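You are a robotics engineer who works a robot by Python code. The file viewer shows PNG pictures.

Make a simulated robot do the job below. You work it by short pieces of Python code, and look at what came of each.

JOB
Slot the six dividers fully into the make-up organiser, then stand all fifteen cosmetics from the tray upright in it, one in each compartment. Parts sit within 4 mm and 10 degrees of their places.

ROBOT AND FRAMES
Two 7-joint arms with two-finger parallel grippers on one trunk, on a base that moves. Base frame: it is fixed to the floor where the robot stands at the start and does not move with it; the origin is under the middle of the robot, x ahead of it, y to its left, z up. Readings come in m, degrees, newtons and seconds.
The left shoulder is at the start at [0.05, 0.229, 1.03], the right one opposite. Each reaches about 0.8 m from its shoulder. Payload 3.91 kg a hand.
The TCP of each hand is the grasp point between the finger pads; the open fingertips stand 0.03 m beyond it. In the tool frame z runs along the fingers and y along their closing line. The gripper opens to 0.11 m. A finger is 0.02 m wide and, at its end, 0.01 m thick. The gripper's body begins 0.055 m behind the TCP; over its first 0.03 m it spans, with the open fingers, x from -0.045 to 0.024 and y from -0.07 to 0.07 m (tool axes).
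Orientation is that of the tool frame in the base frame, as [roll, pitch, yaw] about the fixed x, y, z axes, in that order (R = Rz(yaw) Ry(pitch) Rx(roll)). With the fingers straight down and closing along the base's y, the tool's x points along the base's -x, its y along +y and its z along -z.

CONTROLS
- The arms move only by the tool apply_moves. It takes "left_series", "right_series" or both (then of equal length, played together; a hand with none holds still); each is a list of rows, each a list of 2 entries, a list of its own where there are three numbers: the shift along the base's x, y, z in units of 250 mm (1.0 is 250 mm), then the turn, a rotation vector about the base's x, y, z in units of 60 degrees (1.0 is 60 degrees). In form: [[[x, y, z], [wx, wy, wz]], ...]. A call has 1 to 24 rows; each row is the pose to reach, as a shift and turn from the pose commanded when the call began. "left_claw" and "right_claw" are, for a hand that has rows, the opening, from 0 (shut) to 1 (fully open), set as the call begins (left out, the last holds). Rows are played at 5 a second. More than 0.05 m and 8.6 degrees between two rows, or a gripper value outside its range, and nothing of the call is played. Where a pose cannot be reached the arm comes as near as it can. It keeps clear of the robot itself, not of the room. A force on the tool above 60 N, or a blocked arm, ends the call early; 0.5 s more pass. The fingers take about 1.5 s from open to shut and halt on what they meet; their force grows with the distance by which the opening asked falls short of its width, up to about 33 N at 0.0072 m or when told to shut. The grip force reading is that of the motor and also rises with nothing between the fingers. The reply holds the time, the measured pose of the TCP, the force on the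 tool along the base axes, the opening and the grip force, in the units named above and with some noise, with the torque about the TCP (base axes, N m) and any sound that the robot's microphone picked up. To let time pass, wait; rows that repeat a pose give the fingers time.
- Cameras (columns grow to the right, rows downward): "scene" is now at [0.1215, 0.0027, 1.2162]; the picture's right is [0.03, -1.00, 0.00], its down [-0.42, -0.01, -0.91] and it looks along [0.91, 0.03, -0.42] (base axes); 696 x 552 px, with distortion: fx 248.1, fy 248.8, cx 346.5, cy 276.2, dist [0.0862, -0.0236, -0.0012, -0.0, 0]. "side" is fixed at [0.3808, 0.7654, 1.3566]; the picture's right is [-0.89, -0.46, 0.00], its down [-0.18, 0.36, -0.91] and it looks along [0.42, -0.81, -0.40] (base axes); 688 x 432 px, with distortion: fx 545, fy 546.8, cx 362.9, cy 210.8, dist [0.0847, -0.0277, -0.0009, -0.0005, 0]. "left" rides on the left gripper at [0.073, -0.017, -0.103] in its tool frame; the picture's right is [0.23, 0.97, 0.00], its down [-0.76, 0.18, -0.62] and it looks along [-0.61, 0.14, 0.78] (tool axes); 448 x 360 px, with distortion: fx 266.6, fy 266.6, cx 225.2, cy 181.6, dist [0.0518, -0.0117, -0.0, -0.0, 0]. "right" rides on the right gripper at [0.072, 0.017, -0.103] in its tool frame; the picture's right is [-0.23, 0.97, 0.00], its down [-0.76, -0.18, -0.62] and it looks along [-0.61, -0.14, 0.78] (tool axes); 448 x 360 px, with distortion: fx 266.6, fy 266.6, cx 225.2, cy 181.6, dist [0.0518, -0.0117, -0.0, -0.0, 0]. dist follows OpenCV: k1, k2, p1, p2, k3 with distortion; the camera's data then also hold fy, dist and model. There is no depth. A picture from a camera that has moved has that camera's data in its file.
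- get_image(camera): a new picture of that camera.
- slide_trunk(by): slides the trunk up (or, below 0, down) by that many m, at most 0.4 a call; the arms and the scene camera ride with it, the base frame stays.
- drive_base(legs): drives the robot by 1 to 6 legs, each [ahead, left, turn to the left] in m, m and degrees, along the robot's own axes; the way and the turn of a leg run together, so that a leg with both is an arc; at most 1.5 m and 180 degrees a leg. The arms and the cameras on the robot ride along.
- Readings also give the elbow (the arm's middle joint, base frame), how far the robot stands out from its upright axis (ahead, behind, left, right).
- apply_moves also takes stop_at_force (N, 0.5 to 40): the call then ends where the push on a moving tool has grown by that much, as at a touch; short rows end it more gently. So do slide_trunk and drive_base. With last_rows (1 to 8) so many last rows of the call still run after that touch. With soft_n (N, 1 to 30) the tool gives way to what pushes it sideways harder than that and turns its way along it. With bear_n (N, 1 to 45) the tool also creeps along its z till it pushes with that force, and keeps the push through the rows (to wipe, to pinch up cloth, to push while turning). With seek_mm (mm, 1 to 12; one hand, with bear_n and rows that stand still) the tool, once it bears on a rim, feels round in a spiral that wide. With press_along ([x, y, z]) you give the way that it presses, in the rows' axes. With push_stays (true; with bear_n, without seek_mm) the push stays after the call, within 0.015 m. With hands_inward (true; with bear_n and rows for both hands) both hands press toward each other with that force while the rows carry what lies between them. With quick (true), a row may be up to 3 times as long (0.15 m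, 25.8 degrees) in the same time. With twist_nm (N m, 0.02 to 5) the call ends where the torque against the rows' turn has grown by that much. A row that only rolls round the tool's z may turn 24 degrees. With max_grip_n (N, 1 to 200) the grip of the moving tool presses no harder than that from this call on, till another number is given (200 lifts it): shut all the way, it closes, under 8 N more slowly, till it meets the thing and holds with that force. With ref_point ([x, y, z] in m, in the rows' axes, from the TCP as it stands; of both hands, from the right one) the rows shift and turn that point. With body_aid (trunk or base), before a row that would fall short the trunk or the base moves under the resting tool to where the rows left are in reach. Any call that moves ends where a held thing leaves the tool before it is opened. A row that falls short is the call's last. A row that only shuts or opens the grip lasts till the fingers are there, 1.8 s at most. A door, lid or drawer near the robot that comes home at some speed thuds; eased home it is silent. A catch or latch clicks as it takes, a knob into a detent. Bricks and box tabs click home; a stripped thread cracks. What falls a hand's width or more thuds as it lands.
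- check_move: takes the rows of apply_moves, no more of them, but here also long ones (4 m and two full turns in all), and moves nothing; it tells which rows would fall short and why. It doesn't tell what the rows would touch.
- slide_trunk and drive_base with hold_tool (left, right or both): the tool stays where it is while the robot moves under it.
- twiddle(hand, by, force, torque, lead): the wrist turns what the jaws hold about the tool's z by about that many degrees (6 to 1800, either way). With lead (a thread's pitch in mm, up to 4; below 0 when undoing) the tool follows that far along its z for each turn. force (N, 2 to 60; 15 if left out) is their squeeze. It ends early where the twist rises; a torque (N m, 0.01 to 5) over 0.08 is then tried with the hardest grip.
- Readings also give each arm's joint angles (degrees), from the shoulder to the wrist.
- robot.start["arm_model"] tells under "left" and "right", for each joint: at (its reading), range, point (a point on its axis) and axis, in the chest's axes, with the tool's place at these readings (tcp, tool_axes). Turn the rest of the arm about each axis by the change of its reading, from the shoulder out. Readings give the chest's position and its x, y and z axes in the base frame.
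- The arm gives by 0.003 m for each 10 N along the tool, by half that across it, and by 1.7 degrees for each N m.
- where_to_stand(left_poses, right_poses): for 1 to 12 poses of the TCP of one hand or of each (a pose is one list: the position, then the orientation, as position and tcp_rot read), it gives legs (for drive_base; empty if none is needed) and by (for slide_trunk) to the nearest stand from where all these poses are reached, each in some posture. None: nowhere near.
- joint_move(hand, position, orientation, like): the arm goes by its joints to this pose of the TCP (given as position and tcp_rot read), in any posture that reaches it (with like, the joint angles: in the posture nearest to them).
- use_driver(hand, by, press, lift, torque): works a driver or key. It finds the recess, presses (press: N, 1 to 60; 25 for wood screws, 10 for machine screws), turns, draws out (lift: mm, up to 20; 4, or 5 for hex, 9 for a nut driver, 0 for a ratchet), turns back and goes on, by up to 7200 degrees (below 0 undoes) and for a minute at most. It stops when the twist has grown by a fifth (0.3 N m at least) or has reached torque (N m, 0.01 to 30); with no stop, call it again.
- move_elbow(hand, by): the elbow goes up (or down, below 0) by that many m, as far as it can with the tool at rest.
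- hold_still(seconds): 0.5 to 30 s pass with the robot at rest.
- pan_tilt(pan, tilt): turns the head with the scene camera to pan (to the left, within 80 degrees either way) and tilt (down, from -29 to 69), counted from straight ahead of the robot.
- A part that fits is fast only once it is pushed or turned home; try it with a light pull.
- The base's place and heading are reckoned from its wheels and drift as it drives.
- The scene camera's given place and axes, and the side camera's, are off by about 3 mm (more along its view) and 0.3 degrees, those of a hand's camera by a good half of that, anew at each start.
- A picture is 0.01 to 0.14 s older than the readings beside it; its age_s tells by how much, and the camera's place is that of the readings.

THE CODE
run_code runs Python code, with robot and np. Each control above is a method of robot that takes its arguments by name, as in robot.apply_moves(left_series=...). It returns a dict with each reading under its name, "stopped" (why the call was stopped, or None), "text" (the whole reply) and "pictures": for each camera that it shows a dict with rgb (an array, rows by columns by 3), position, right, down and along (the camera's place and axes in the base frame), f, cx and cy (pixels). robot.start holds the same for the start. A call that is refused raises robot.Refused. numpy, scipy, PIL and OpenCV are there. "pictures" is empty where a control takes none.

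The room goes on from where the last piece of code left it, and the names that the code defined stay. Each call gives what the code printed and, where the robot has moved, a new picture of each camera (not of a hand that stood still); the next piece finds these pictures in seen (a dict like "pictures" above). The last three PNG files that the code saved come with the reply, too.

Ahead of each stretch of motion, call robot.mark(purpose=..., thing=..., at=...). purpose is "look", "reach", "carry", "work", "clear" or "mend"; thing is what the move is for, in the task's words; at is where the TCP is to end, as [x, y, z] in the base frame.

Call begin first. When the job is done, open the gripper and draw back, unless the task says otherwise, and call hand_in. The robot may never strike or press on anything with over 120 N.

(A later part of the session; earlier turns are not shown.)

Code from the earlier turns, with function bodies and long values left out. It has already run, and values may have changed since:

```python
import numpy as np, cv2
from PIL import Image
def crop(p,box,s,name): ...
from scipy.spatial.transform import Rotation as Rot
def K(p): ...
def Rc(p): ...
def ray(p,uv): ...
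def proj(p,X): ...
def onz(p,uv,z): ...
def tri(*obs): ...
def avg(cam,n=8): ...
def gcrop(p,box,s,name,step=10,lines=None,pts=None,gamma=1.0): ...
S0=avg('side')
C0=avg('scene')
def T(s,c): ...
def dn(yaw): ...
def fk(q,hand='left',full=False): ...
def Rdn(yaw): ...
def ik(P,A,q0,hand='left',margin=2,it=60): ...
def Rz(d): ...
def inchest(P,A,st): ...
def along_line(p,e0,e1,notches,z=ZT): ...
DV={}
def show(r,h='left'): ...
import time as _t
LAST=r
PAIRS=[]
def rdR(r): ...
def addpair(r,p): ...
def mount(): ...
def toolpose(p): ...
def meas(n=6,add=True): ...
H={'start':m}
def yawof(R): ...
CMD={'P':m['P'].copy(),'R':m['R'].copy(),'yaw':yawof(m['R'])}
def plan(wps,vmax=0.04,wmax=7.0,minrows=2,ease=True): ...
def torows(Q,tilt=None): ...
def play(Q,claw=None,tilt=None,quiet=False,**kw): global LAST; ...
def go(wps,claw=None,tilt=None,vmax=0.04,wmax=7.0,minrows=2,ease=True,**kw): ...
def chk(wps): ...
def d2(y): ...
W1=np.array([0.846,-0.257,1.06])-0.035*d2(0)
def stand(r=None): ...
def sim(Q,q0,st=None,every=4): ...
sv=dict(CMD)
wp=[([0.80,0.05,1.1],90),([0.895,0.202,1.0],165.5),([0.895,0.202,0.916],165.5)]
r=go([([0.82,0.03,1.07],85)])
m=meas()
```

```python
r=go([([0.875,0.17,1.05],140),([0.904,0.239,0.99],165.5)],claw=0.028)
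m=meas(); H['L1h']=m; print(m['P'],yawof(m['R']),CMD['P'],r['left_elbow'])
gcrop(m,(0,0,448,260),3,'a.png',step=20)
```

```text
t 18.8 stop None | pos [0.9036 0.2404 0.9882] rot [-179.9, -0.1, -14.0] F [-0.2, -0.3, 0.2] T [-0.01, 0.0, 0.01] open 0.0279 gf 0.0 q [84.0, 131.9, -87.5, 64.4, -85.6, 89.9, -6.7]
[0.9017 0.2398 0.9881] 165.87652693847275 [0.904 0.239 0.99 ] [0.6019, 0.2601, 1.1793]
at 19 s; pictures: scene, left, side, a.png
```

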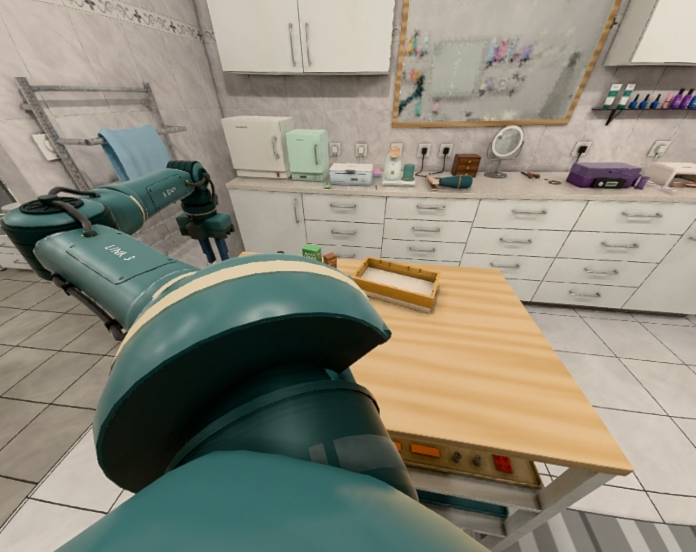

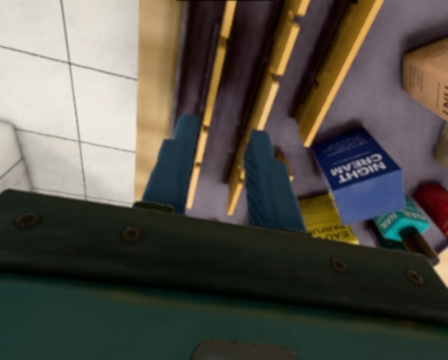

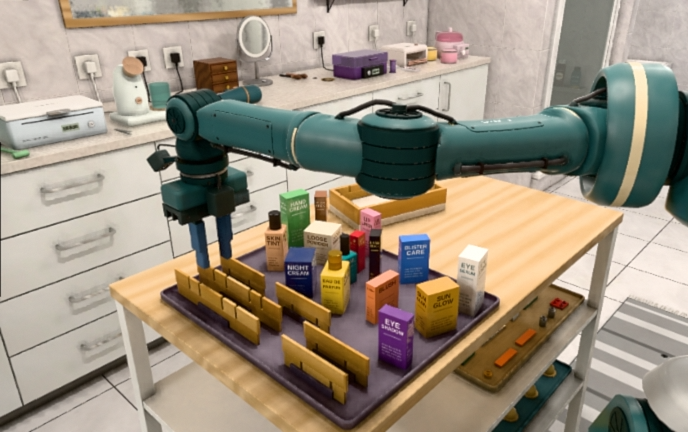

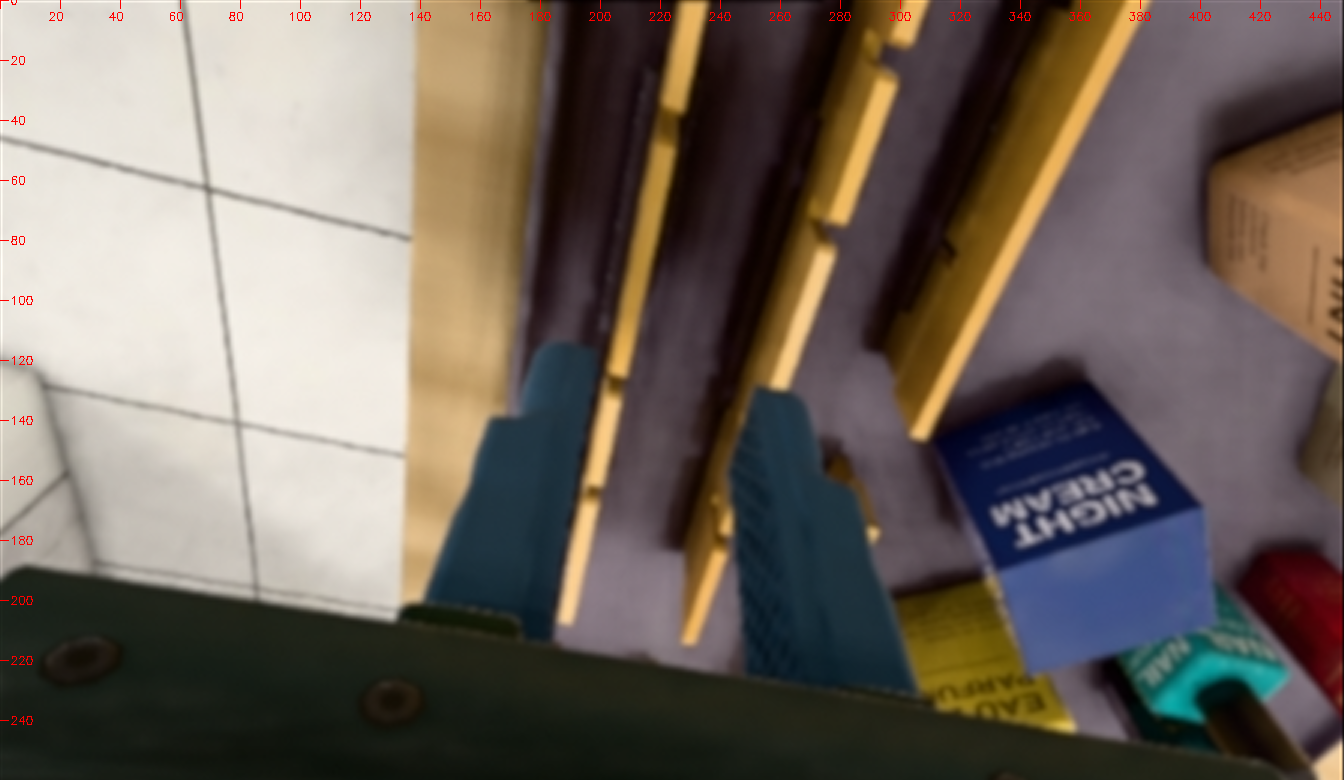

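```python
for a,b in PAIRS: print(a,Rot.from_matrix(b).as_euler('xyz',degrees=True))
print(LAST['pictures'].keys())
p=LAST['pictures'].get('left')
if p: print(p['position'],m['position'],p['along'],m['along'])
print(seen['left']['position'])
IM={'S0':S0,'C0':C0,'org0':H['org0'],'tray0':H['tray0'],'L1h':H['L1h']}
OBS={
'hand':{'S0':[(279.2,193.6),(286.8,198.6),(308.6,192.4),(302,188.2)],'tray0':[(21.7,26),(67.7,53.3)],'C0':[(352,241.3),(366.3,243),(368.2,239.7),(354.7,238.2)]},
'brown':{'S0':[(314.2,196.6),(326,196.6),(326.2,190.6),(314.6,190.2)],'C0':[(370.3,246.3),(380,248),(381.3,245.5)]},
'pink':{'S0':[(360,210),(373.4,216.4),(380.8,213.4),(368,207.4)],'tray0':[(301,16.7)],'C0':[(366.3,263),(373,263.7),(376.2,259.7),(369.7,259)]},
'powder':{'S0':[(303.4,230.6),(330,233.6),(341.2,223.6),(315,220.2)],'tray0':[(145.3,15.7),(216.7,16.3),(216,81),(155.3,80.3)]},
'tint':{'S0':[(265,233.6),(282.2,234),(286.2,224.4),(269.5,224)],'C0':[(327.7,249.8),(339.7,250.5)]},
'night':{'S0':[(284.8,261.2),(311.6,261.6),(315,247.8),(289.6,247.2)],'tray0':[(175.3,149),(226.7,176.3),(190,184.3)],'L1h':[(328.3,190),(401,168.7),(404.3,207.3),(342.3,224.7)]},
'red':{'S0':[(349.4,233.2),(358.2,236.6),(364.6,232.4),(356.4,230)],'tray0':[(261.7,58),(284,62),(274.7,90.7),(254,86.3)]},
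'black':{'S0':[(369.4,236.2),(379.6,236.2),(381.2,228.6),(370.8,228.4)],'tray0':[(309.3,118),(332.7,114.3),(333,142.7),(311,145.7)]},
'blister':{'S0':[(398.8,235),(401.4,242),(429.8,239.8),(426.8,233.4)],'tray0':[(362,80),(430,48.7),(431.7,74.3),(367.7,104.7)],'C0':[(345.7,277.5),(357,284.3),(363.5,281.7),(352.2,275.2)]},
'serum':{'S0':[(458.2,255.6),(478,260.6),(487.6,249.2),(469.2,244)],'C0':[(325.8,299.5),(348.3,300.2),(348.3,292),(327.5,291.3)]},
'sun':{'S0':[(416,283.8),(428,295),(458.8,285.6),(445,275.6)],'tray0':[(380,188.3),(427.7,164.3),(441.7,182),(394,206.3)],'C0':[(290.2,298),(307.8,305.2),(317.5,298.5),(300.8,292)]},
'blush':{'S0':[(365.6,282.2),(374.4,286.4),(398.6,273.2),(390,269.4)],'C0':[(296.7,284.3),(317.5,287.3),(319.3,283.7),(299.3,281.3)]},
'shadow':{'S0':[(378.6,311.4),(407,321.4),(413.4,313.4),(386,303.6)],'C0':[(256,295.5),(264,296.2),(271.3,287.2),(264.3,286.5)]},
'parfum':{'S0':[(320.4,273.2),(343,275.6),(349.2,261),(327,258.8)],'tray0':[(248.3,163.3),(278.7,161.3),(280.3,194.7),(250.7,197.7)]},
'nail':{'S0':[(338.5,253.5),(350.4,257.6),(356.2,253),(344.5,249)],'tray0':[(252.7,99.3),(276.3,108.7),(239.3,125)]},
}
# rough heights from centroids of the two views
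INIT={}
for n,o in OBS.items():
    k='C0' if 'C0' in o else 'tray0'
    X,res=tri((S0,np.mean(o['S0'],0)),(IM[k],np.mean(o[k],0)))
    c=onz(S0,o['S0'],X[2]); e1=(c[1]-c[0]+c[2]-c[3])/2; e2=(c[2]-c[1]+c[3]-c[0])/2
    if np.linalg.norm(e1)<np.linalg.norm(e2): e1,e2=e2,e1
    INIT[n]=[*c.mean(0)[:2],np.degrees(np.arctan2(e1[1],e1[0])),np.linalg.norm(e1),np.linalg.norm(e2),X[2]]
    print(n,k,np.round(INIT[n],4),res)
```

```text
[ 0.0733 -0.0177 -0.1026] [-38.5726  -0.0494  76.7808]
[ 0.073  -0.0173 -0.104 ] [-38.5586  -0.105   76.7199]
[ 0.0715 -0.0181 -0.1045] [-38.4805   0.018   76.8824]
[ 0.0726 -0.0163 -0.1035] [-38.4941  -0.1604  76.8971]
[ 0.0705 -0.0159 -0.1036] [-38.4796  -0.0362  76.9743]
dict_keys([])
[0.9756 0.2386 1.092 ]
hand C0 [   0.9295   -0.0193 -115.7015    0.0481    0.0278    0.9733] [array([-0. , -0.2]), array([-0. ,  0.1])]
brown C0 [  0.9047  -0.0711 -59.6987   0.0321   0.0228   0.9587] [array([-0.1, -0.9]), array([-0.2,  0.5])]
pink C0 [  0.7826  -0.045  157.536    0.0362   0.0189   0.955 ] [array([-0.1, -0.8]), array([-0.2,  0.6])]
powder tray0 [   0.8513    0.0107 -168.2263    0.0502    0.0459    0.9333] [array([-1.2, -0.2]), array([ 2.6, -1.1])]
tint C0 [  0.9079   0.0729 -65.3897   0.0383   0.0296   0.9435] [array([-0.2, -1.2]), array([-0.2,  0.6])]
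night tray0 [  0.8233   0.125  -64.7726   0.0465   0.0419   0.9396] [array([-3.4, -1. ]), array([ 4.8, -2.1])]
red tray0 [  0.7774   0.0168 169.912    0.0186   0.0184   0.9403] [array([-1.8,  0.1]), array([ 3.7, -1.4])]
black tray0 [  0.7275   0.0481 -68.847    0.0285   0.0167   0.9665] [array([-1.7,  0.3]), array([ 3.5, -0.9])]
blister C0 [   0.6779    0.0011 -144.3087    0.0482    0.025     0.9476] [array([-0.1, -0.6]), array([-0.1,  0.4])]
serum C0 [  0.5679   0.0359 -94.0409   0.0431   0.0304   0.9636] [array([-0.2, -0.5]), array([-0.1,  0.4])]
sun C0 [   0.5966    0.1119 -125.139     0.0521    0.0324    0.9394] [array([-0.2, -0.6]), array([-0.2,  0.4])]
blush C0 [   0.6809    0.1182 -107.8039    0.0536    0.0172    0.9316] [array([-0.2, -0.8]), array([-0.2,  0.5])]
shadow C0 [  0.6187   0.2079 174.91     0.042    0.0207   0.9437] [array([-0.3, -0.8]), array([-0.2,  0.5])]
parfum tray0 [  0.7562   0.1307 -72.6058   0.0454   0.0357   0.9367] [array([-1.1, -0. ]), array([ 1.4, -0.5])]
nail tray0 [  0.7748   0.0573 171.9857   0.0248   0.0186   0.9209] [array([-2.7, -0. ]), array([ 4.4, -1.6])]
at 19 s; pictures: none, as the robot has not moved
```

```python
for i in range(4):
    r=robot.hold_still(seconds=0.5); LAST=r
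    p=robot.get_image(camera='left')['pictures']['left']
    addpair(r,p)
    print(r['left_position'],r['left_tcp_rot'],p['position'],p['along'],p['right'],PAIRS[-1][0],r['left_joint angles'],r['robot x, y, heading'],r['chest position'])
```

```text
[0.9036, 0.2401, 0.9885] [-179.9, -0.1, -14.1] [0.9776 0.239  1.0921] [-0.6213  0.0139 -0.7835] [-0.0205 -0.9998 -0.0014] [ 0.0722 -0.0171 -0.1034] [84.0, 132.0, -87.4, 64.6, -85.6, 89.8, -6.7] [0.1815, 0.0006, -75.1] [0.1823, -0.0016, 1.157]
[0.9036, 0.2402, 0.9886] [-179.9, -0.1, -14.3] [0.9775 0.239  1.0922] [-0.6214  0.0141 -0.7834] [-0.0208 -0.9998 -0.0015] [ 0.0721 -0.0173 -0.1034] [83.9, 132.0, -87.4, 64.6, -85.6, 89.9, -6.7] [0.1815, 0.0006, -75.1] [0.1823, -0.0016, 1.157]
[0.9036, 0.2402, 0.9885] [-180.0, -0.1, -14.2] [0.9775 0.239  1.0922] [-0.6214  0.014  -0.7834] [-0.0208 -0.9998 -0.0014] [ 0.0721 -0.017  -0.1036] [84.0, 132.0, -87.4, 64.6, -85.6, 89.9, -6.7] [0.1815, 0.0006, -75.1] [0.1823, -0.0016, 1.157]
[0.9036, 0.2401, 0.9885] [-180.0, -0.1, -14.2] [0.9775 0.239  1.0922] [-0.6214  0.014  -0.7834] [-0.0208 -0.9998 -0.0013] [ 0.0721 -0.0171 -0.1036] [84.0, 132.0, -87.4, 64.6, -85.6, 89.9, -6.7] [0.1815, 0.0006, -75.1] [0.1823, -0.0016, 1.157]
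at 21 s; pictures: scene, side
```

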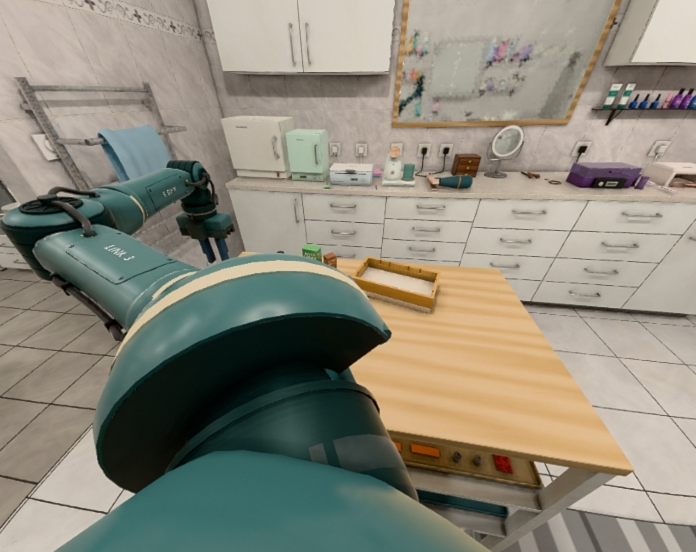

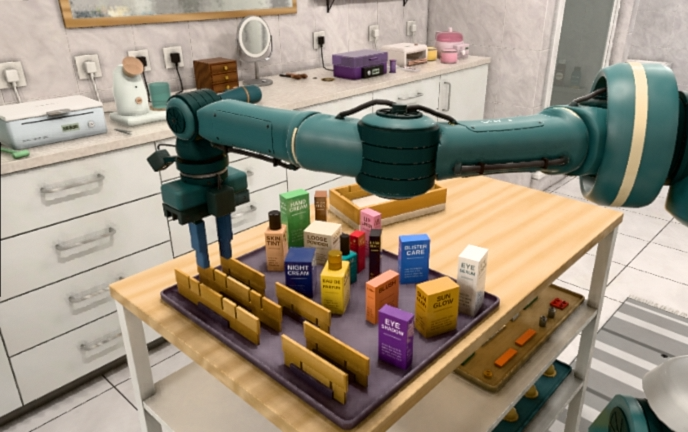

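```python
m2=meas(add=False)
def flow(a,b,boxes):
    ga=cv2.cvtColor(a['rgb'],cv2.COLOR_RGB2GRAY).astype(np.float32);gb=cv2.cvtColor(b['rgb'],cv2.COLOR_RGB2GRAY).astype(np.float32)
    pts=np.array(boxes,np.float32).reshape(-1,1,2)
    q,st,er=cv2.calcOpticalFlowPyrLK(ga.astype(np.uint8),gb.astype(np.uint8),pts,None,winSize=(21,21),maxLevel=2)
    return (q-pts).reshape(-1,2)
uv=[(222,40),(275,78),(307,146),(360,160),(425,85),(70,62),(130,233),(190,116)]
print(flow(H['L1h'],m2,uv))
X=onz(H['L1h'],uv,0.911); print(proj(m2,X)-np.array(uv))
```

```text
[[-0.5267 -0.1164]
 [-0.4432 -0.206 ]
 [-0.2392 -0.2336]
 [-0.1514 -0.3937]
 [ 0.0573 -0.6498]
 [ 0.4233  0.5226]
 [ 0.0045 -0.1052]
 [-0.1851 -0.0165]]
[[ 0.7603  3.0514]
 [ 0.4501  2.2778]
 [ 0.4585  1.3326]
 [ 0.2659  1.009 ]
 [-0.3338  1.6061]
 [ 2.2062  3.4072]
 [ 1.6686  1.0158]
 [ 1.1214  2.1201]]
at 21 s; pictures: none, as the robot has not moved
```

```python
PAIRS[:]=PAIRS[-4:]; print(mount()[0])
m2['P'],m2['R']=toolpose(m2); m2['still']=True
IM['L1h']=m2
for k in ('org0','tray0'): IM[k]['P'],IM[k]['R']=toolpose(IM[k])
V={};PR={}
def par(n,v,sig,mean=None): V[n]=float(v);PR[n]=(float(v if mean is None else mean),sig)
for i,s in enumerate([.0018]*3+[np.radians(.18)]*3): par('he%d'%i,0,s)
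for i,s in enumerate([.012,.012,np.radians(1.0)]): par('A%d'%i,0,s)     # true floor frame -> reckoned frame at stand A
def addimg(k,p,kind,frame=None):
    IM[k]=p; p['kind']=kind; p['frame']=frame
    if kind=='hand': sg=[.00015]*3+[np.radians(.02)]*3 if p.get('still') else [.0008]*3+[np.radians(.08)]*3
    else: sg=[.003,.003,.005]+[np.radians(.3)]*3
    if kind=='side2': return
    for i,s in enumerate(sg): par('%s_c%d'%(k,i),0,s)
for k in ('S0','C0'): addimg(k,IM[k],'fixed','A')
for k in ('org0','tray0','L1h'): addimg(k,IM[k],'hand')
def cam(k,V=V):
    p=IM[k]; kk='S0' if p['kind']=='side2' else k
    d=np.array([V['%s_c%d'%(kk,i)] for i in range(6)])
    if p['kind']=='hand': d=d+np.array([V['he%d'%i] for i in range(6)])
    if '_R' not in p: U,_,W=np.linalg.svd(Rc(p).T); p['_R']=U@W
    R=p['_R']; pos=p['position']+R@d[:3]; R=R@cv2.Rodrigues(d[3:])[0]
    f=p['frame']
    if f:
        c,s=np.cos(V[f+'2']),np.sin(V[f+'2']);Z=np.array([[c,-s,0],[s,c,0],[0,0,1]]);o=np.array([0.18,0,0])
        pos=Z@(pos-o)+o+[V[f+'0'],V[f+'1'],0];R=Z@R
    q=dict(p);q.update(position=pos,right=R[:,0],down=R[:,1],along=R[:,2]);return q
par('ztray',0.868,0.003)
for n,v in INIT.items():
    for nm,x,s in zip(('x','y','yaw','a','b','z'),v,(.05,.05,30,.02,.02,.03)): par(n+'.'+nm,x,s)
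SG=np.array([[1,1],[-1,1],[-1,-1],[1,-1]])
def rect(x,y,yaw,a,b,z):
    c,s=np.cos(np.radians(yaw)),np.sin(np.radians(yaw));L=SG*[a/2,b/2]
    return np.c_[x+c*L[:,0]-s*L[:,1],y+s*L[:,0]+c*L[:,1],np.full(4,z)]
def box(n,V=V): return [V[n+'.'+k] for k in ('x','y','yaw','a','b','z')]
par('org.x',0.846,.05);par('org.y',-0.257,.05);par('org.yaw',58.4,10);par('org.a',0.226,.01);par('org.b',0.128,.01);par('org.z',0.915,.01)
OBS['org']={'S0':[(329,189.3),(358.5,209.5),(446.4,188.4),(412,171.5)],'C0':[(409.5,253.8),(394.5,266),(474.8,283.6),(482,268)],'org0':[(84,77.5),(252,206),(344,146)]}
def solve(resfun,names,iters=8,verbose=False,huber=1.5):
    mu=np.array([PR[n][0] for n in names]);sg=np.array([PR[n][1] for n in names])
    for it in range(iters):
        r0=resfun(V,None); J=np.zeros((len(r0),len(names)))
        for j,n in enumerate(names):
            h=sg[j]*1e-3;old=V[n];V[n]=old+h;J[:,j]=(resfun(V,n)-r0)/1e-3;V[n]=old
        w=1/(1+(r0/huber)**2)
        x=(np.array([V[n] for n in names])-mu)/sg
        A=J.T@(J*w[:,None])+np.eye(len(names)); dx=-np.linalg.solve(A,J.T@(w*r0)+x)
        for n,d,s in zip(names,dx,sg): V[n]+=float(d*s)
    C=np.linalg.inv(A); return dict(zip(names,np.sqrt(np.diag(C))*sg)),resfun(V,None)
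def ptres(V,_):
    cs={k:cam(k,V) for k in IM};out=[]
    for n,o in OBS.items():
        X=rect(*box(n,V))
        for k,uv in o.items():
            q=proj(cs[k],X);uv=np.array(uv);j=np.argmin(np.linalg.norm(uv[:,None]-q[None],axis=2),1)
            out.append((q[j]-uv).ravel()/0.6)
    return np.concatenate(out)
t0=_t.time();sd,res=solve(ptres,list(V),iters=6,huber=8);sd,res=solve(ptres,list(V),iters=5,huber=2.5);print(_t.time()-t0,np.sqrt(np.mean(res**2))*0.6)
def rep(keys):
    for k in keys: print(k,['%.4f'%V[n] for n in V if n.startswith(k)])
rep(['he','A','S0_','C0_','org0_','tray0_','L1h_'])
for n in OBS: print(n,np.round(box(n),4))
```

```text
[ 0.0721 -0.0171 -0.1035]
8.691886186599731 0.6483885172221153
he ['0.0014', '0.0007', '-0.0001', '-0.0009', '0.0002', '-0.0031']
A ['-0.0024', '0.0064', '0.0106']
S0_ ['-0.0009', '0.0006', '-0.0025', '0.0021', '-0.0007', '-0.0013']
C0_ ['0.0009', '0.0010', '-0.0003', '-0.0008', '0.0017', '-0.0026']
org0_ ['-0.0000', '-0.0005', '0.0001', '0.0002', '0.0000', '-0.0004']
tray0_ ['-0.0002', '0.0006', '0.0001', '-0.0004', '-0.0004', '-0.0002']
L1h_ ['0.0000', '0.0000', '-0.0000', '-0.0000', '0.0000', '-0.0000']
hand [   0.9314   -0.0077 -114.8843    0.049     0.028     0.9728]
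brown [  0.9057  -0.0576 -59.5268   0.0291   0.0224   0.9597]
pink [  0.7852  -0.0379 160.3968   0.0356   0.0194   0.9538]
powder [   0.8551    0.0166 -172.1979    0.0544    0.0486    0.9301]
tint [  0.9112   0.0818 -65.3839   0.0367   0.0297   0.9413]
night [  0.8299   0.1265 -65.6429   0.049    0.0433   0.9323]
red [  0.7811   0.0227 177.0108   0.0189   0.0236   0.9373]
black [  0.7294   0.0545 -68.2293   0.0278   0.0183   0.9643]
blister [   0.6788    0.0087 -142.8385    0.0487    0.0226    0.9464]
serum [  0.5671   0.043  -92.2361   0.0447   0.0308   0.9628]
sun [   0.5951    0.1196 -124.5598    0.052     0.0334    0.9382]
blush [   0.6803    0.1267 -105.3707    0.0556    0.0174    0.9302]
shadow [  0.6168   0.2157 175.722    0.0424   0.0192   0.9417]
parfum [  0.7566   0.138  -73.325    0.0485   0.0346   0.934 ]
nail [  0.7777   0.0688 168.4637   0.0261   0.0275   0.9203]
org [ 0.8499 -0.2475 58.591   0.2276  0.1293  0.9141]
at 21 s; pictures: none, as the robot has not moved
```

```python
from scipy.ndimage import map_coordinates, gaussian_filter
COS=[n for n in INIT]
def toA(P,f='A'):
    c,s=np.cos(V[f+'2']),np.sin(V[f+'2']);Z=np.array([[c,-s,0],[s,c,0],[0,0,1]]);o=np.array([0.18,0,0]);return Z@(np.array(P)-o)+o+[V[f+'0'],V[f+'1'],0]
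# dividers: yaw points to the A end (long) or F end (short)
for n,(A_,B_) in DV.items():
    c=toA((A_+B_)/2+[0.002,-0.002,0]); y=-14.0+(180 if n in('L2','S1','S3') else 0)
    par(n+'.x',c[0],.01);par(n+'.y',c[1],.01);par(n+'.yaw',y,3)
par('dv.z',0.9105,.003);par('dv.t',0.004,.001);par('dv.LL',0.215,.004);par('dv.LS',0.118,.004);par('dv.w',0.0055,.001)
for i,s in enumerate([0.1075-0.042,0.1075-0.071,0.1075-0.131,0.1075-0.164]): par('sl.a%d'%i,s,.004)
for i,s in enumerate([0.059-0.038,0.059-0.092]): par('sl.f%d'%i,s,.004)
par('org.w',0.008,.002);par('org.zf',0.873,.006)
CAPS={'tint':(0.010,0.968),'parfum':(0.0115,0.957),'nail':(0.008,0.953)}
def loc(x,y,yaw,L):
    c,s=np.cos(np.radians(yaw)),np.sin(np.radians(yaw));L=np.array(L,float);o=L.copy()
    o[...,0]=x+c*L[...,0]-s*L[...,1];o[...,1]=y+s*L[...,0]+c*L[...,1];return o
def ring(c): return np.stack([c,np.roll(c,-1,0)],1)
def edges(n,V=V):
    if n in COS:
        b=box(n,V);t=rect(*b);bt=t.copy();bt[:,2]=V['ztray']
        return np.concatenate([ring(t),np.stack([t,bt],1)])
    if n=='org':
        x,y,yaw,a,b,z=box(n,V);w=V['org.w']
        o=rect(x,y,yaw,a,b,z);i=rect(x,y,yaw,a-2*w,b-2*w,z);f=rect(x,y,yaw,a-2*w,b-2*w,V['org.zf']);ob=o.copy();ob[:,2]=z-0.033
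        return np.concatenate([ring(o),ring(i),ring(f),np.stack([o,ob],1)])
    t=V['dv.t']/2;z=V['dv.z'];w=V['dv.w']/2;E=[]
    if n[0]=='L':
        h=V['dv.LL']/2;s=[V['sl.a%d'%i] for i in range(4)];segs=list(zip([h]+[k-w for k in s],[k+w for k in s]+[-h]))
    else: h=V['dv.LS']/2;segs=[(h,-h)]
    for a,b in segs:
        E+=[[(a,t,z),(b,t,z)],[(a,-t,z),(b,-t,z)],[(a,-t,z),(a,t,z)],[(b,-t,z),(b,t,z)]]
    return loc(V[n+'.x'],V[n+'.y'],V[n+'.yaw'],E)
def occl(n):
    if n in COS:
        b=box(n);o=[b[:5]+[V['ztray'],b[5]]]
        if n in CAPS: o.append(b[:3]+[2.3*CAPS[n][0]]*2+[b[5]+0.0012,CAPS[n][1]+.002])
        return o
    if n=='org':
        x,y,yaw,a,b,z=box(n);w=V['org.w'];o=[]
        for s in(1,-1):
            c=loc(x,y,yaw,[s*(a-w)/2,0,0]);o.append([c[0],c[1],yaw,w,b,0.865,z])
            c=loc(x,y,yaw,[0,s*(b-w)/2,0]);o.append([c[0],c[1],yaw,a,w,0.865,z])
        return o
    return [[V[n+'.x'],V[n+'.y'],V[n+'.yaw'],V['dv.LL' if n[0]=='L' else 'dv.LS'],V['dv.t'],0.868,V['dv.z']]]
def hidden(C,X,boxes,grow):
    hid=np.zeros(len(X),bool)
    for (x,y,yaw,a,b,z0,z1),g in zip(boxes,grow):
        R=Rz(yaw);c=np.array([x,y,(z0+z1)/2]);h=np.array([a,b,z1-z0])/2+g
        o=(C-c)@R;d=(X-C)@R;d[np.abs(d)<1e-12]=1e-12
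        t1=(-h-o)/d;t2=(h-o)/d;tn=np.minimum(t1,t2).max(1);tf=np.maximum(t1,t2).min(1)
        hid|=(tn<tf)&(tn<1)&(tf>0)
    return hid
def handmask(k):
    p=IM[k];c=cam(k);M=np.zeros((360,448),np.uint8)
    cv2.fillPoly(M,[np.array([(0,183),(15,183),(448,253),(448,360),(0,360)])],1);M[:4]=1
    for s in(1,-1):
        o=p['open']/2
        L=[(x,s*(o+y),z) for x in(-.011,.011) for y,z in[(0,.031),(.011,.031),(.019,.004),(0,-.05),(.024,-.05)]]
        q=proj(c,p['P']+np.array(L)@p['R'].T);cv2.fillConvexPoly(M,cv2.convexHull(q.astype(np.int32)),1)
    if 'mask' in p: M|=p['mask']
    return cv2.dilate(M,np.ones((9,9),np.uint8))
PRESENT={}
DIVS=list(DV); ALL=COS+DIVS+['org']
def collect(k,objs=None,rng=3.0,minc=6,spacing=3.0):
    p=IM[k];c=cam(k);pres=PRESENT.get(k,ALL);objs=objs or pres
    if '_g' not in p: p['_g']=gaussian_filter((p['rgb']/255.)**1.0*255,(0.5,0.5,0))
    g=p['_g'];Hh,Ww=g.shape[:2];M=handmask(k) if p['kind']=='hand' else p.get('mask',np.zeros((Hh,Ww),np.uint8))
    ob=[(n,b) for n in pres for b in occl(n)];out={}
    for n in objs:
        E=edges(n);idx=[];ts=[]
        dep=(E.reshape(-1,3)-c['position'])@c['along']
        if dep.min()<0.02: continue
        q=proj(c,E.reshape(-1,3)).reshape(-1,2,2);ln=np.linalg.norm(q[:,0]-q[:,1],axis=1)
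        for i,l in enumerate(ln):
            if l<2.5 or l>900: continue
            if l<8: tt=[0.5]
            else: tt=np.linspace(2.5/l,1-2.5/l,int(min(14,max(2,l/spacing))))
            idx+=[i]*len(tt);ts+=list(tt)
        if not idx: continue
        idx=np.array(idx);ts=np.array(ts);X=E[idx,0]+(E[idx,1]-E[idx,0])*ts[:,None]
        u=proj(c,X);tg=proj(c,X+(E[idx,1]-E[idx,0])*0.01)-u;tg/=np.linalg.norm(tg,axis=1)[:,None];nr=np.c_[-tg[:,1],tg[:,0]]
        cz=(X-c['position'])@c['along'];cr=np.linalg.norm(X-c['position'],axis=1)
        ok=(u[:,0]>4)&(u[:,0]<Ww-5)&(u[:,1]>4)&(u[:,1]<Hh-5)&(cz/cr>0.55)
        ok[ok]&=M[u[ok,1].astype(int),u[ok,0].astype(int)]==0
        gr=np.mean(cr)/p['f']*1.5
        ok&=~hidden(c['position'],X,[b for _,b in ob],[-0.0003 if nn==n else gr for nn,_ in ob])
        if not ok.any(): continue
        idx,ts,u,tg,nr,X=idx[ok],ts[ok],u[ok],tg[ok],nr[ok],X[ok]
        # drop samples crowded by another visible parallel edge of the same thing
        D=u[:,None]-u[None];near=(np.abs((D*nr[:,None]).sum(2))<2.6)&(np.abs((D*tg[:,None]).sum(2))<6)&(np.abs(tg@tg.T)>0.9)&(idx[:,None]!=idx[None])&(np.abs((D*nr[:,None]).sum(2))>0.15)
        s=np.arange(-rng-0.5,rng+0.51,0.25);prof=0
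        for dt in(-0.8,0,0.8):
            w=u[:,None]+s[None,:,None]*nr[:,None]+dt*tg[:,None]
            prof=prof+np.stack([map_coordinates(g[...,ch],[w[...,1],w[...,0]],order=1,mode='nearest') for ch in range(3)],-1)/3
        G=np.linalg.norm(prof[:,4:]-prof[:,:-4],axis=2);sc=s[2:-2]
        j=np.argmax(G*np.exp(-0.5*(sc/(rng*0.9))**2),1);off=np.zeros(len(j));good=~near.any(1)
        for i in range(len(j)):
            jj=j[i]
            while 0<jj<len(sc)-1 and max(G[i,jj-1],G[i,jj+1])>G[i,jj]: jj+=1 if G[i,jj+1]>G[i,jj-1] else -1
            if jj==0 or jj==len(sc)-1 or G[i,jj]<minc: good[i]=False;continue
            lo,hi=max(0,jj-4),min(len(sc),jj+5);ww=np.clip(G[i,lo:hi]-0.75*G[i,jj],0,None);off[i]=(ww@sc[lo:hi])/ww.sum();j[i]=jj
        wt=np.clip(G[np.arange(len(j)),j]/25,0.3,1)/0.6
        if good.any(): out[(k,n)]=(idx[good],ts[good],(u+off[:,None]*nr)[good],nr[good],wt[good])
    return out
def fit(MS,names,iters=3,huber=1.2):
    keys=list(MS);cache={}
    def dep(name,k,n):
        h=name.split('.')[0]
        if '.' in name:
            if h=='dv' or h=='sl': return n in DIVS or n=='org' or '@' in n
            return h==n or (h=='org' and '@' in n) or h==n.split('@')[0]
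        if name=='ztray': return n in COS
        if name.startswith('he'): return IM[k]['kind']=='hand'
        if '_c' in name: return name.rsplit('_c',1)[0]==('S0' if IM[k]['kind']=='side2' else k)
        return IM[k]['frame']==name[0]
    def rf(V,name):
        cs={};es={};out=[]
        for k,n in keys:
            if name is not None and not dep(name,k,n): out.append(cache[k,n]);continue
            if k not in cs: cs[k]=cam(k,V)
            if n not in es: es[n]=edges(n,V)
            idx,ts,u,nr,wt=MS[k,n];E=es[n];X=E[idx,0]+(E[idx,1]-E[idx,0])*ts[:,None]
            r=((proj(cs[k],X)-u)*nr).sum(1)*wt;out.append(r)
            if name is None: cache[k,n]=r
        return np.concatenate(out)
    return solve(rf,names,iters,huber=huber)
def refine(imgs,names,rngs=(3,2,1.5),objs=None):
    for rg in rngs:
        MS={}
        for k in imgs: MS.update(collect(k,[o for o in objs if o in PRESENT.get(k,ALL)] if objs else None,rng=rg))
        sd,res=fit(MS,names,iters=2)
    print('n',len(res),'median px',np.median(np.abs(res))*0.6);return sd,MS
def overlay(k,boxx,s,name,objs=None,MS=None,gamma=1.0):
    c=cam(k);pres=PRESENT.get(k,ALL);im=gcrop(c,boxx,s,None,step=20,gamma=gamma);ob=[b for n in pres for b in occl(n)]
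    for n in objs or pres:
        for e in edges(n):
            X=e[0]+(e[1]-e[0])*np.linspace(0,1,max(3,int(np.linalg.norm(e[1]-e[0])/0.002)))[:,None]
            d=X-c['position'];X=X[(d@c['along'])/np.linalg.norm(d,axis=1)>0.55]
            if not len(X): continue
            X=X[~hidden(c['position'],X,ob,[-0.0003]*len(ob))]
            for q in (proj(c,X)-boxx[:2])*s: cv2.circle(im,(int(round(q[0])),int(round(q[1]))),1,(0,255,0),-1)
    if MS:
        for (kk,n),v in MS.items():
            if kk==k:
                for q in (v[2]-boxx[:2])*s: cv2.circle(im,(int(round(q[0])),int(round(q[1]))),1,(255,0,0),-1)
    Image.fromarray(im).save(name)
overlay('L1h',(120,0,448,240),4,'a.png');overlay('org0',(60,0,448,240),3.3,'b.png');overlay('S0',(160,160,500,410),3.8,'c.png')
```

```text
at 21 s; pictures: a.png, b.png, c.png
```

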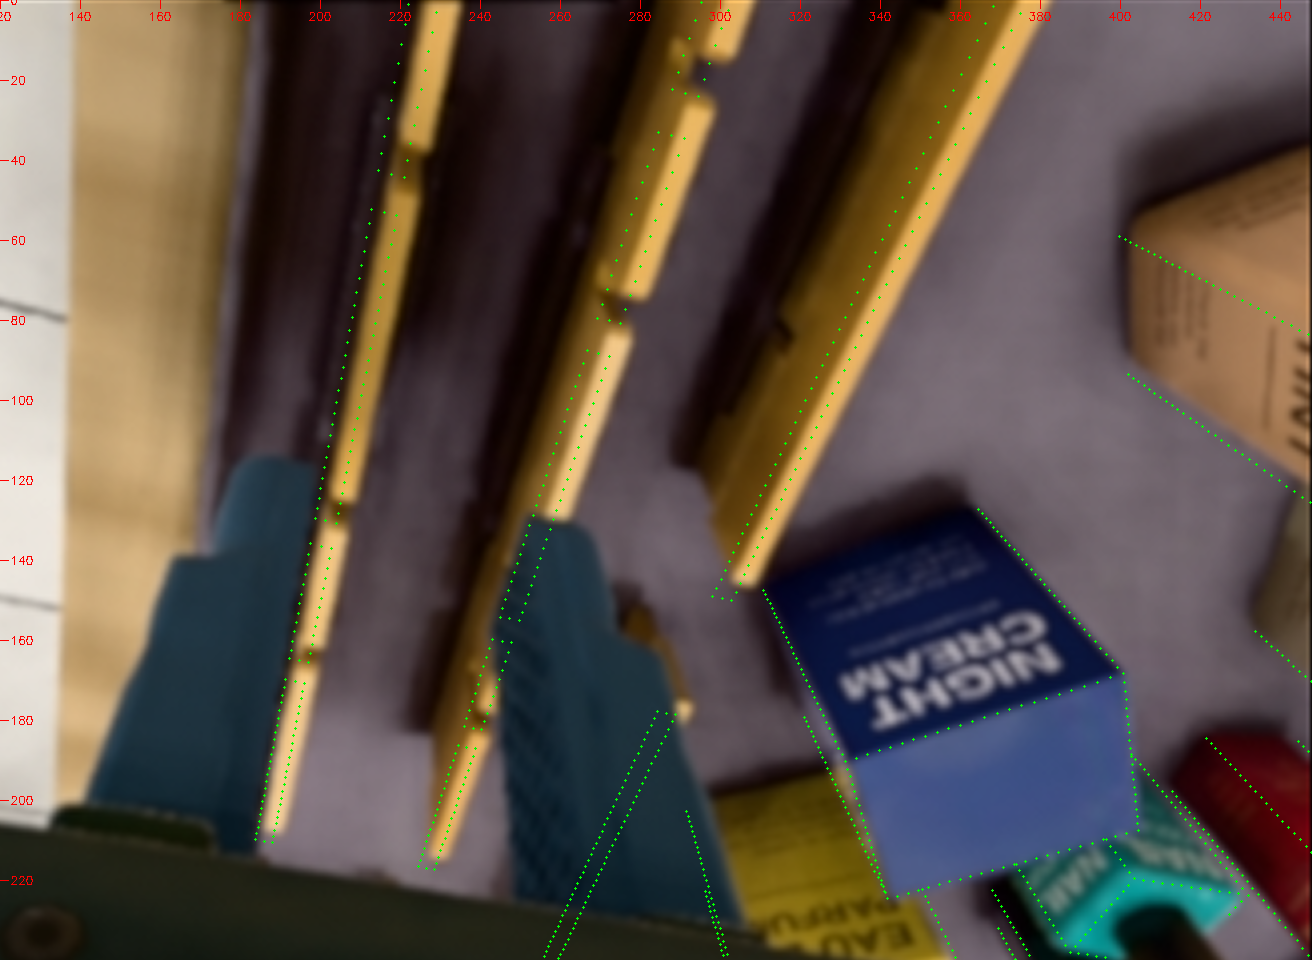

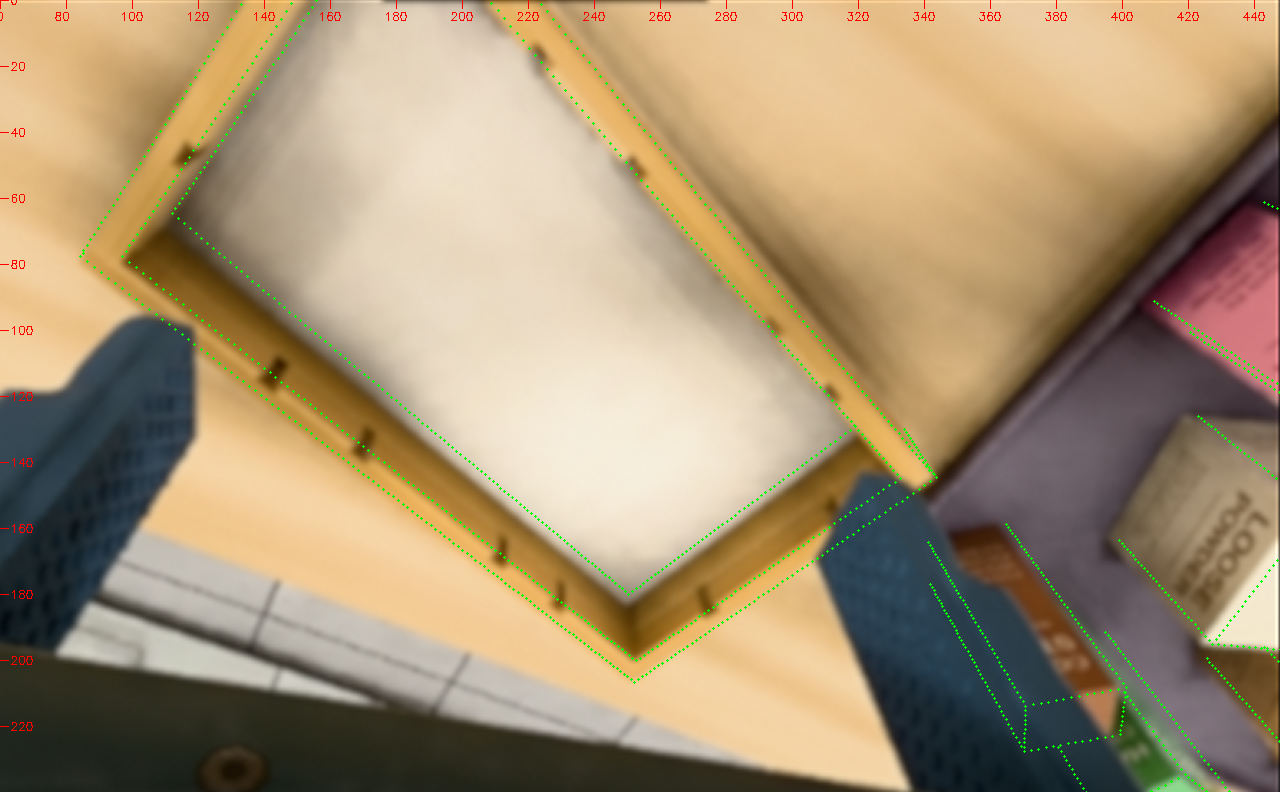

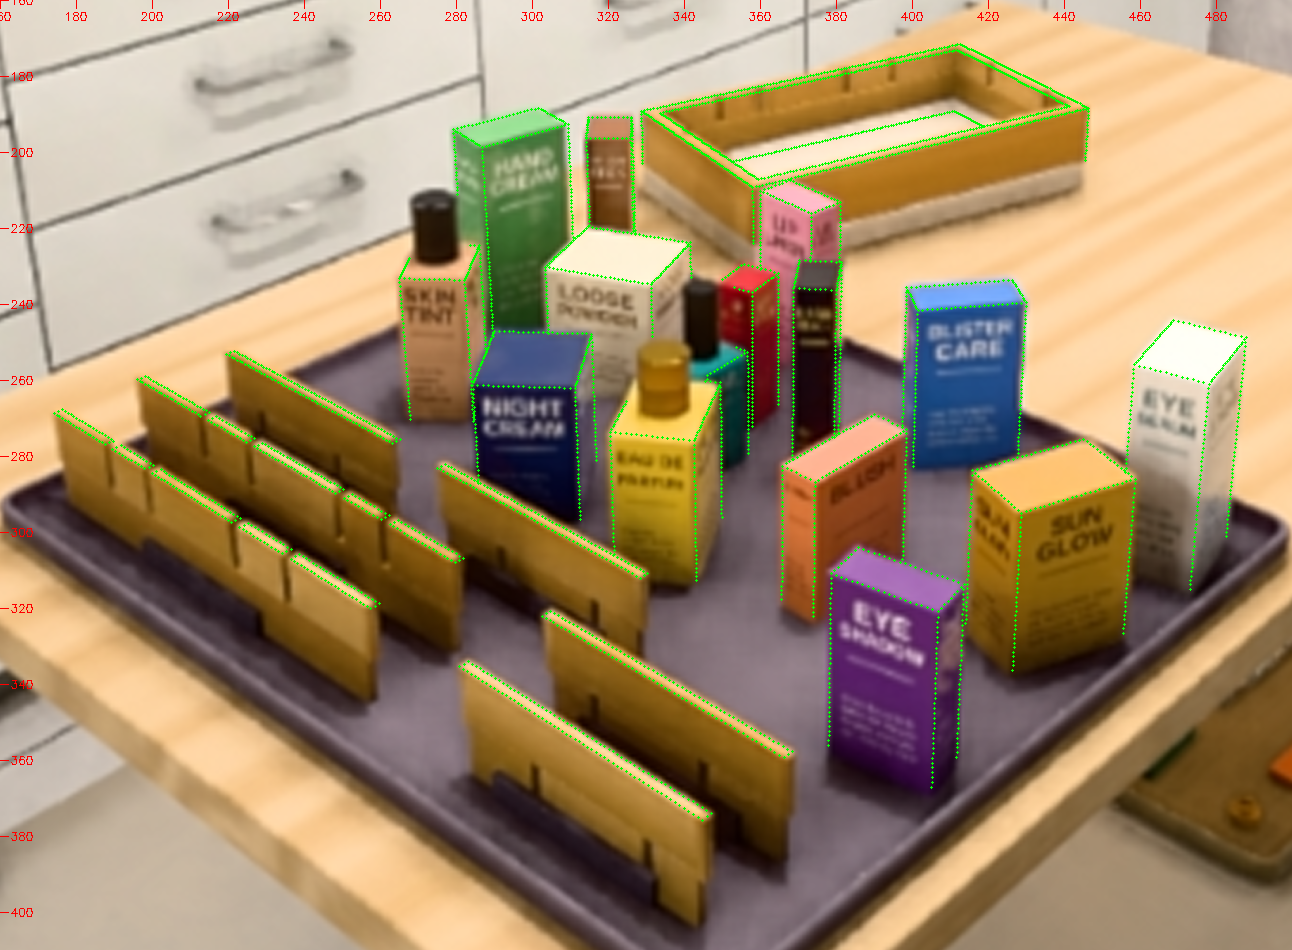

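```python
for n in DIVS:
    V[n+'.x']+=0.002;V[n+'.y']-=0.003
V['org.zf']=0.881;PR['org.zf']=(0.881,.006)
# add the upright end edges of the dividers (their upper halves) for the side view
_edges0=edges
def edges(n,V=V):
    E=_edges0(n,V)
    return E
t0=_t.time()
sd,MS=refine(['S0','C0','org0','tray0','L1h'],list(V),rngs=(3,2,1.5));print(_t.time()-t0)
rep(['he','A','S0_','C0_','org0_','tray0_','L1h_','dv','sl','org.','ztray']+[d+'.' for d in DIVS])
print({k:round(sd[k],4) for k in sd if k[:2] in('he','L1','dv') and '_' not in k})
for n in COS: print(n,np.round(box(n),4),np.round([sd[n+'.'+k] for k in('x','y','yaw','a','b','z')],4))
overlay('L1h',(120,0,448,240),4,'a.png',MS=MS);overlay('tray0',(0,0,448,240),3,'b.png',MS=MS);overlay('S0',(160,160,500,410),3.8,'c.png',MS=MS)
```

```text
n 1933 median px 0.16320838022207002
3.016780376434326
he ['0.0007', '0.0001', '-0.0004', '0.0003', '0.0022', '-0.0014']
A ['-0.0025', '0.0040', '0.0116']
S0_ ['-0.0004', '-0.0022', '-0.0046', '-0.0019', '-0.0014', '0.0011']
C0_ ['0.0005', '0.0011', '0.0006', '-0.0017', '0.0009', '-0.0017']
org0_ ['0.0003', '-0.0003', '-0.0003', '0.0000', '0.0001', '0.0003']
tray0_ ['-0.0006', '0.0005', '-0.0002', '-0.0004', '0.0008', '-0.0008']
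L1h_ ['0.0000', '-0.0000', '0.0000', '0.0000', '-0.0000', '0.0000']
dv ['0.9090', '0.0048', '0.2119', '0.1191', '0.0060']
sl ['0.0655', '0.0395', '-0.0263', '-0.0600', '0.0210', '-0.0330']
org. ['0.8499', '-0.2478', '58.6486', '0.2276', '0.1304', '0.9132', '0.0082', '0.8788']
ztray ['0.8680']
L1. ['0.9032', '0.2506', '-14.2650']
L2. ['0.8937', '0.2115', '165.6121']
S1. ['0.9246', '0.1622', '165.6262']
S2. ['0.7786', '0.1994', '-14.0135']
S3. ['0.6841', '0.2696', '165.8868']
S4. ['0.6919', '0.3041', '-14.1250']
{'he0': np.float64(0.0008), 'he1': np.float64(0.001), 'he2': np.float64(0.0011), 'he3': np.float64(0.0016), 'he4': np.float64(0.0019), 'he5': np.float64(0.0021), 'L1.x': np.float64(0.0014), 'L1.y': np.float64(0.0008), 'L1.yaw': np.float64(0.1748), 'dv.z': np.float64(0.0014), 'dv.t': np.float64(0.0001), 'dv.LL': np.float64(0.002), 'dv.LS': np.float64(0.001), 'dv.w': np.float64(0.0003)}
hand [   0.9321   -0.0076 -116.2138    0.0483    0.0278    0.9724] [0.0006 0.0007 0.5102 0.0005 0.0002 0.0014]
brown [  0.9088  -0.06   -56.4325   0.0314   0.0218   0.958 ] [0.0009 0.001  1.1717 0.0014 0.0008 0.0015]
pink [  0.7861  -0.0391 160.1399   0.0369   0.0191   0.9522] [0.0005 0.0006 1.0164 0.0005 0.0005 0.0014]
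powder [   0.856     0.0156 -171.5851    0.0553    0.0499    0.9283] [0.0005 0.0005 0.2772 0.0003 0.0002 0.0014]
tint [  0.9126   0.0798 -69.5697   0.0343   0.0315   0.94  ] [0.0005 0.0006 1.0721 0.0005 0.0004 0.0014]
night [  0.8305   0.1259 -65.0986   0.0485   0.0443   0.9321] [0.0005 0.0005 0.2744 0.0002 0.0003 0.0013]
red [  0.7811   0.022  175.9166   0.019    0.023    0.9365] [0.0005 0.0005 0.8175 0.0002 0.0003 0.0014]
black [  0.7288   0.054  -68.4973   0.0282   0.0185   0.9644] [0.0005 0.0005 0.5958 0.0005 0.0002 0.0014]
blister [   0.6786    0.0081 -142.5873    0.0493    0.0231    0.9461] [0.0006 0.0006 0.3658 0.0002 0.0002 0.0014]
serum [  0.5667   0.0416 -91.2479   0.0457   0.032    0.9619] [0.0009 0.0008 0.5402 0.0006 0.0004 0.0014]
sun [   0.594     0.1189 -125.3559    0.0534    0.0325    0.9378] [0.0008 0.0007 0.5149 0.0004 0.0003 0.0014]
blush [   0.6796    0.1264 -106.4448    0.054     0.0193    0.9299] [0.0007 0.0008 0.7204 0.0007 0.0004 0.0014]
shadow [  0.6163   0.2151 175.837    0.0437   0.0194   0.9418] [0.0009 0.0009 0.7313 0.0004 0.0004 0.0014]
parfum [  0.7569   0.1381 -71.9131   0.0493   0.0362   0.9322] [0.0005 0.0006 0.4081 0.0008 0.0003 0.0014]
nail [  0.7789   0.0694 168.33     0.0284   0.0313   0.9193] [0.0005 0.0005 0.834  0.0003 0.0004 0.0014]
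at 21 s; pictures: a.png, b.png, c.png
```

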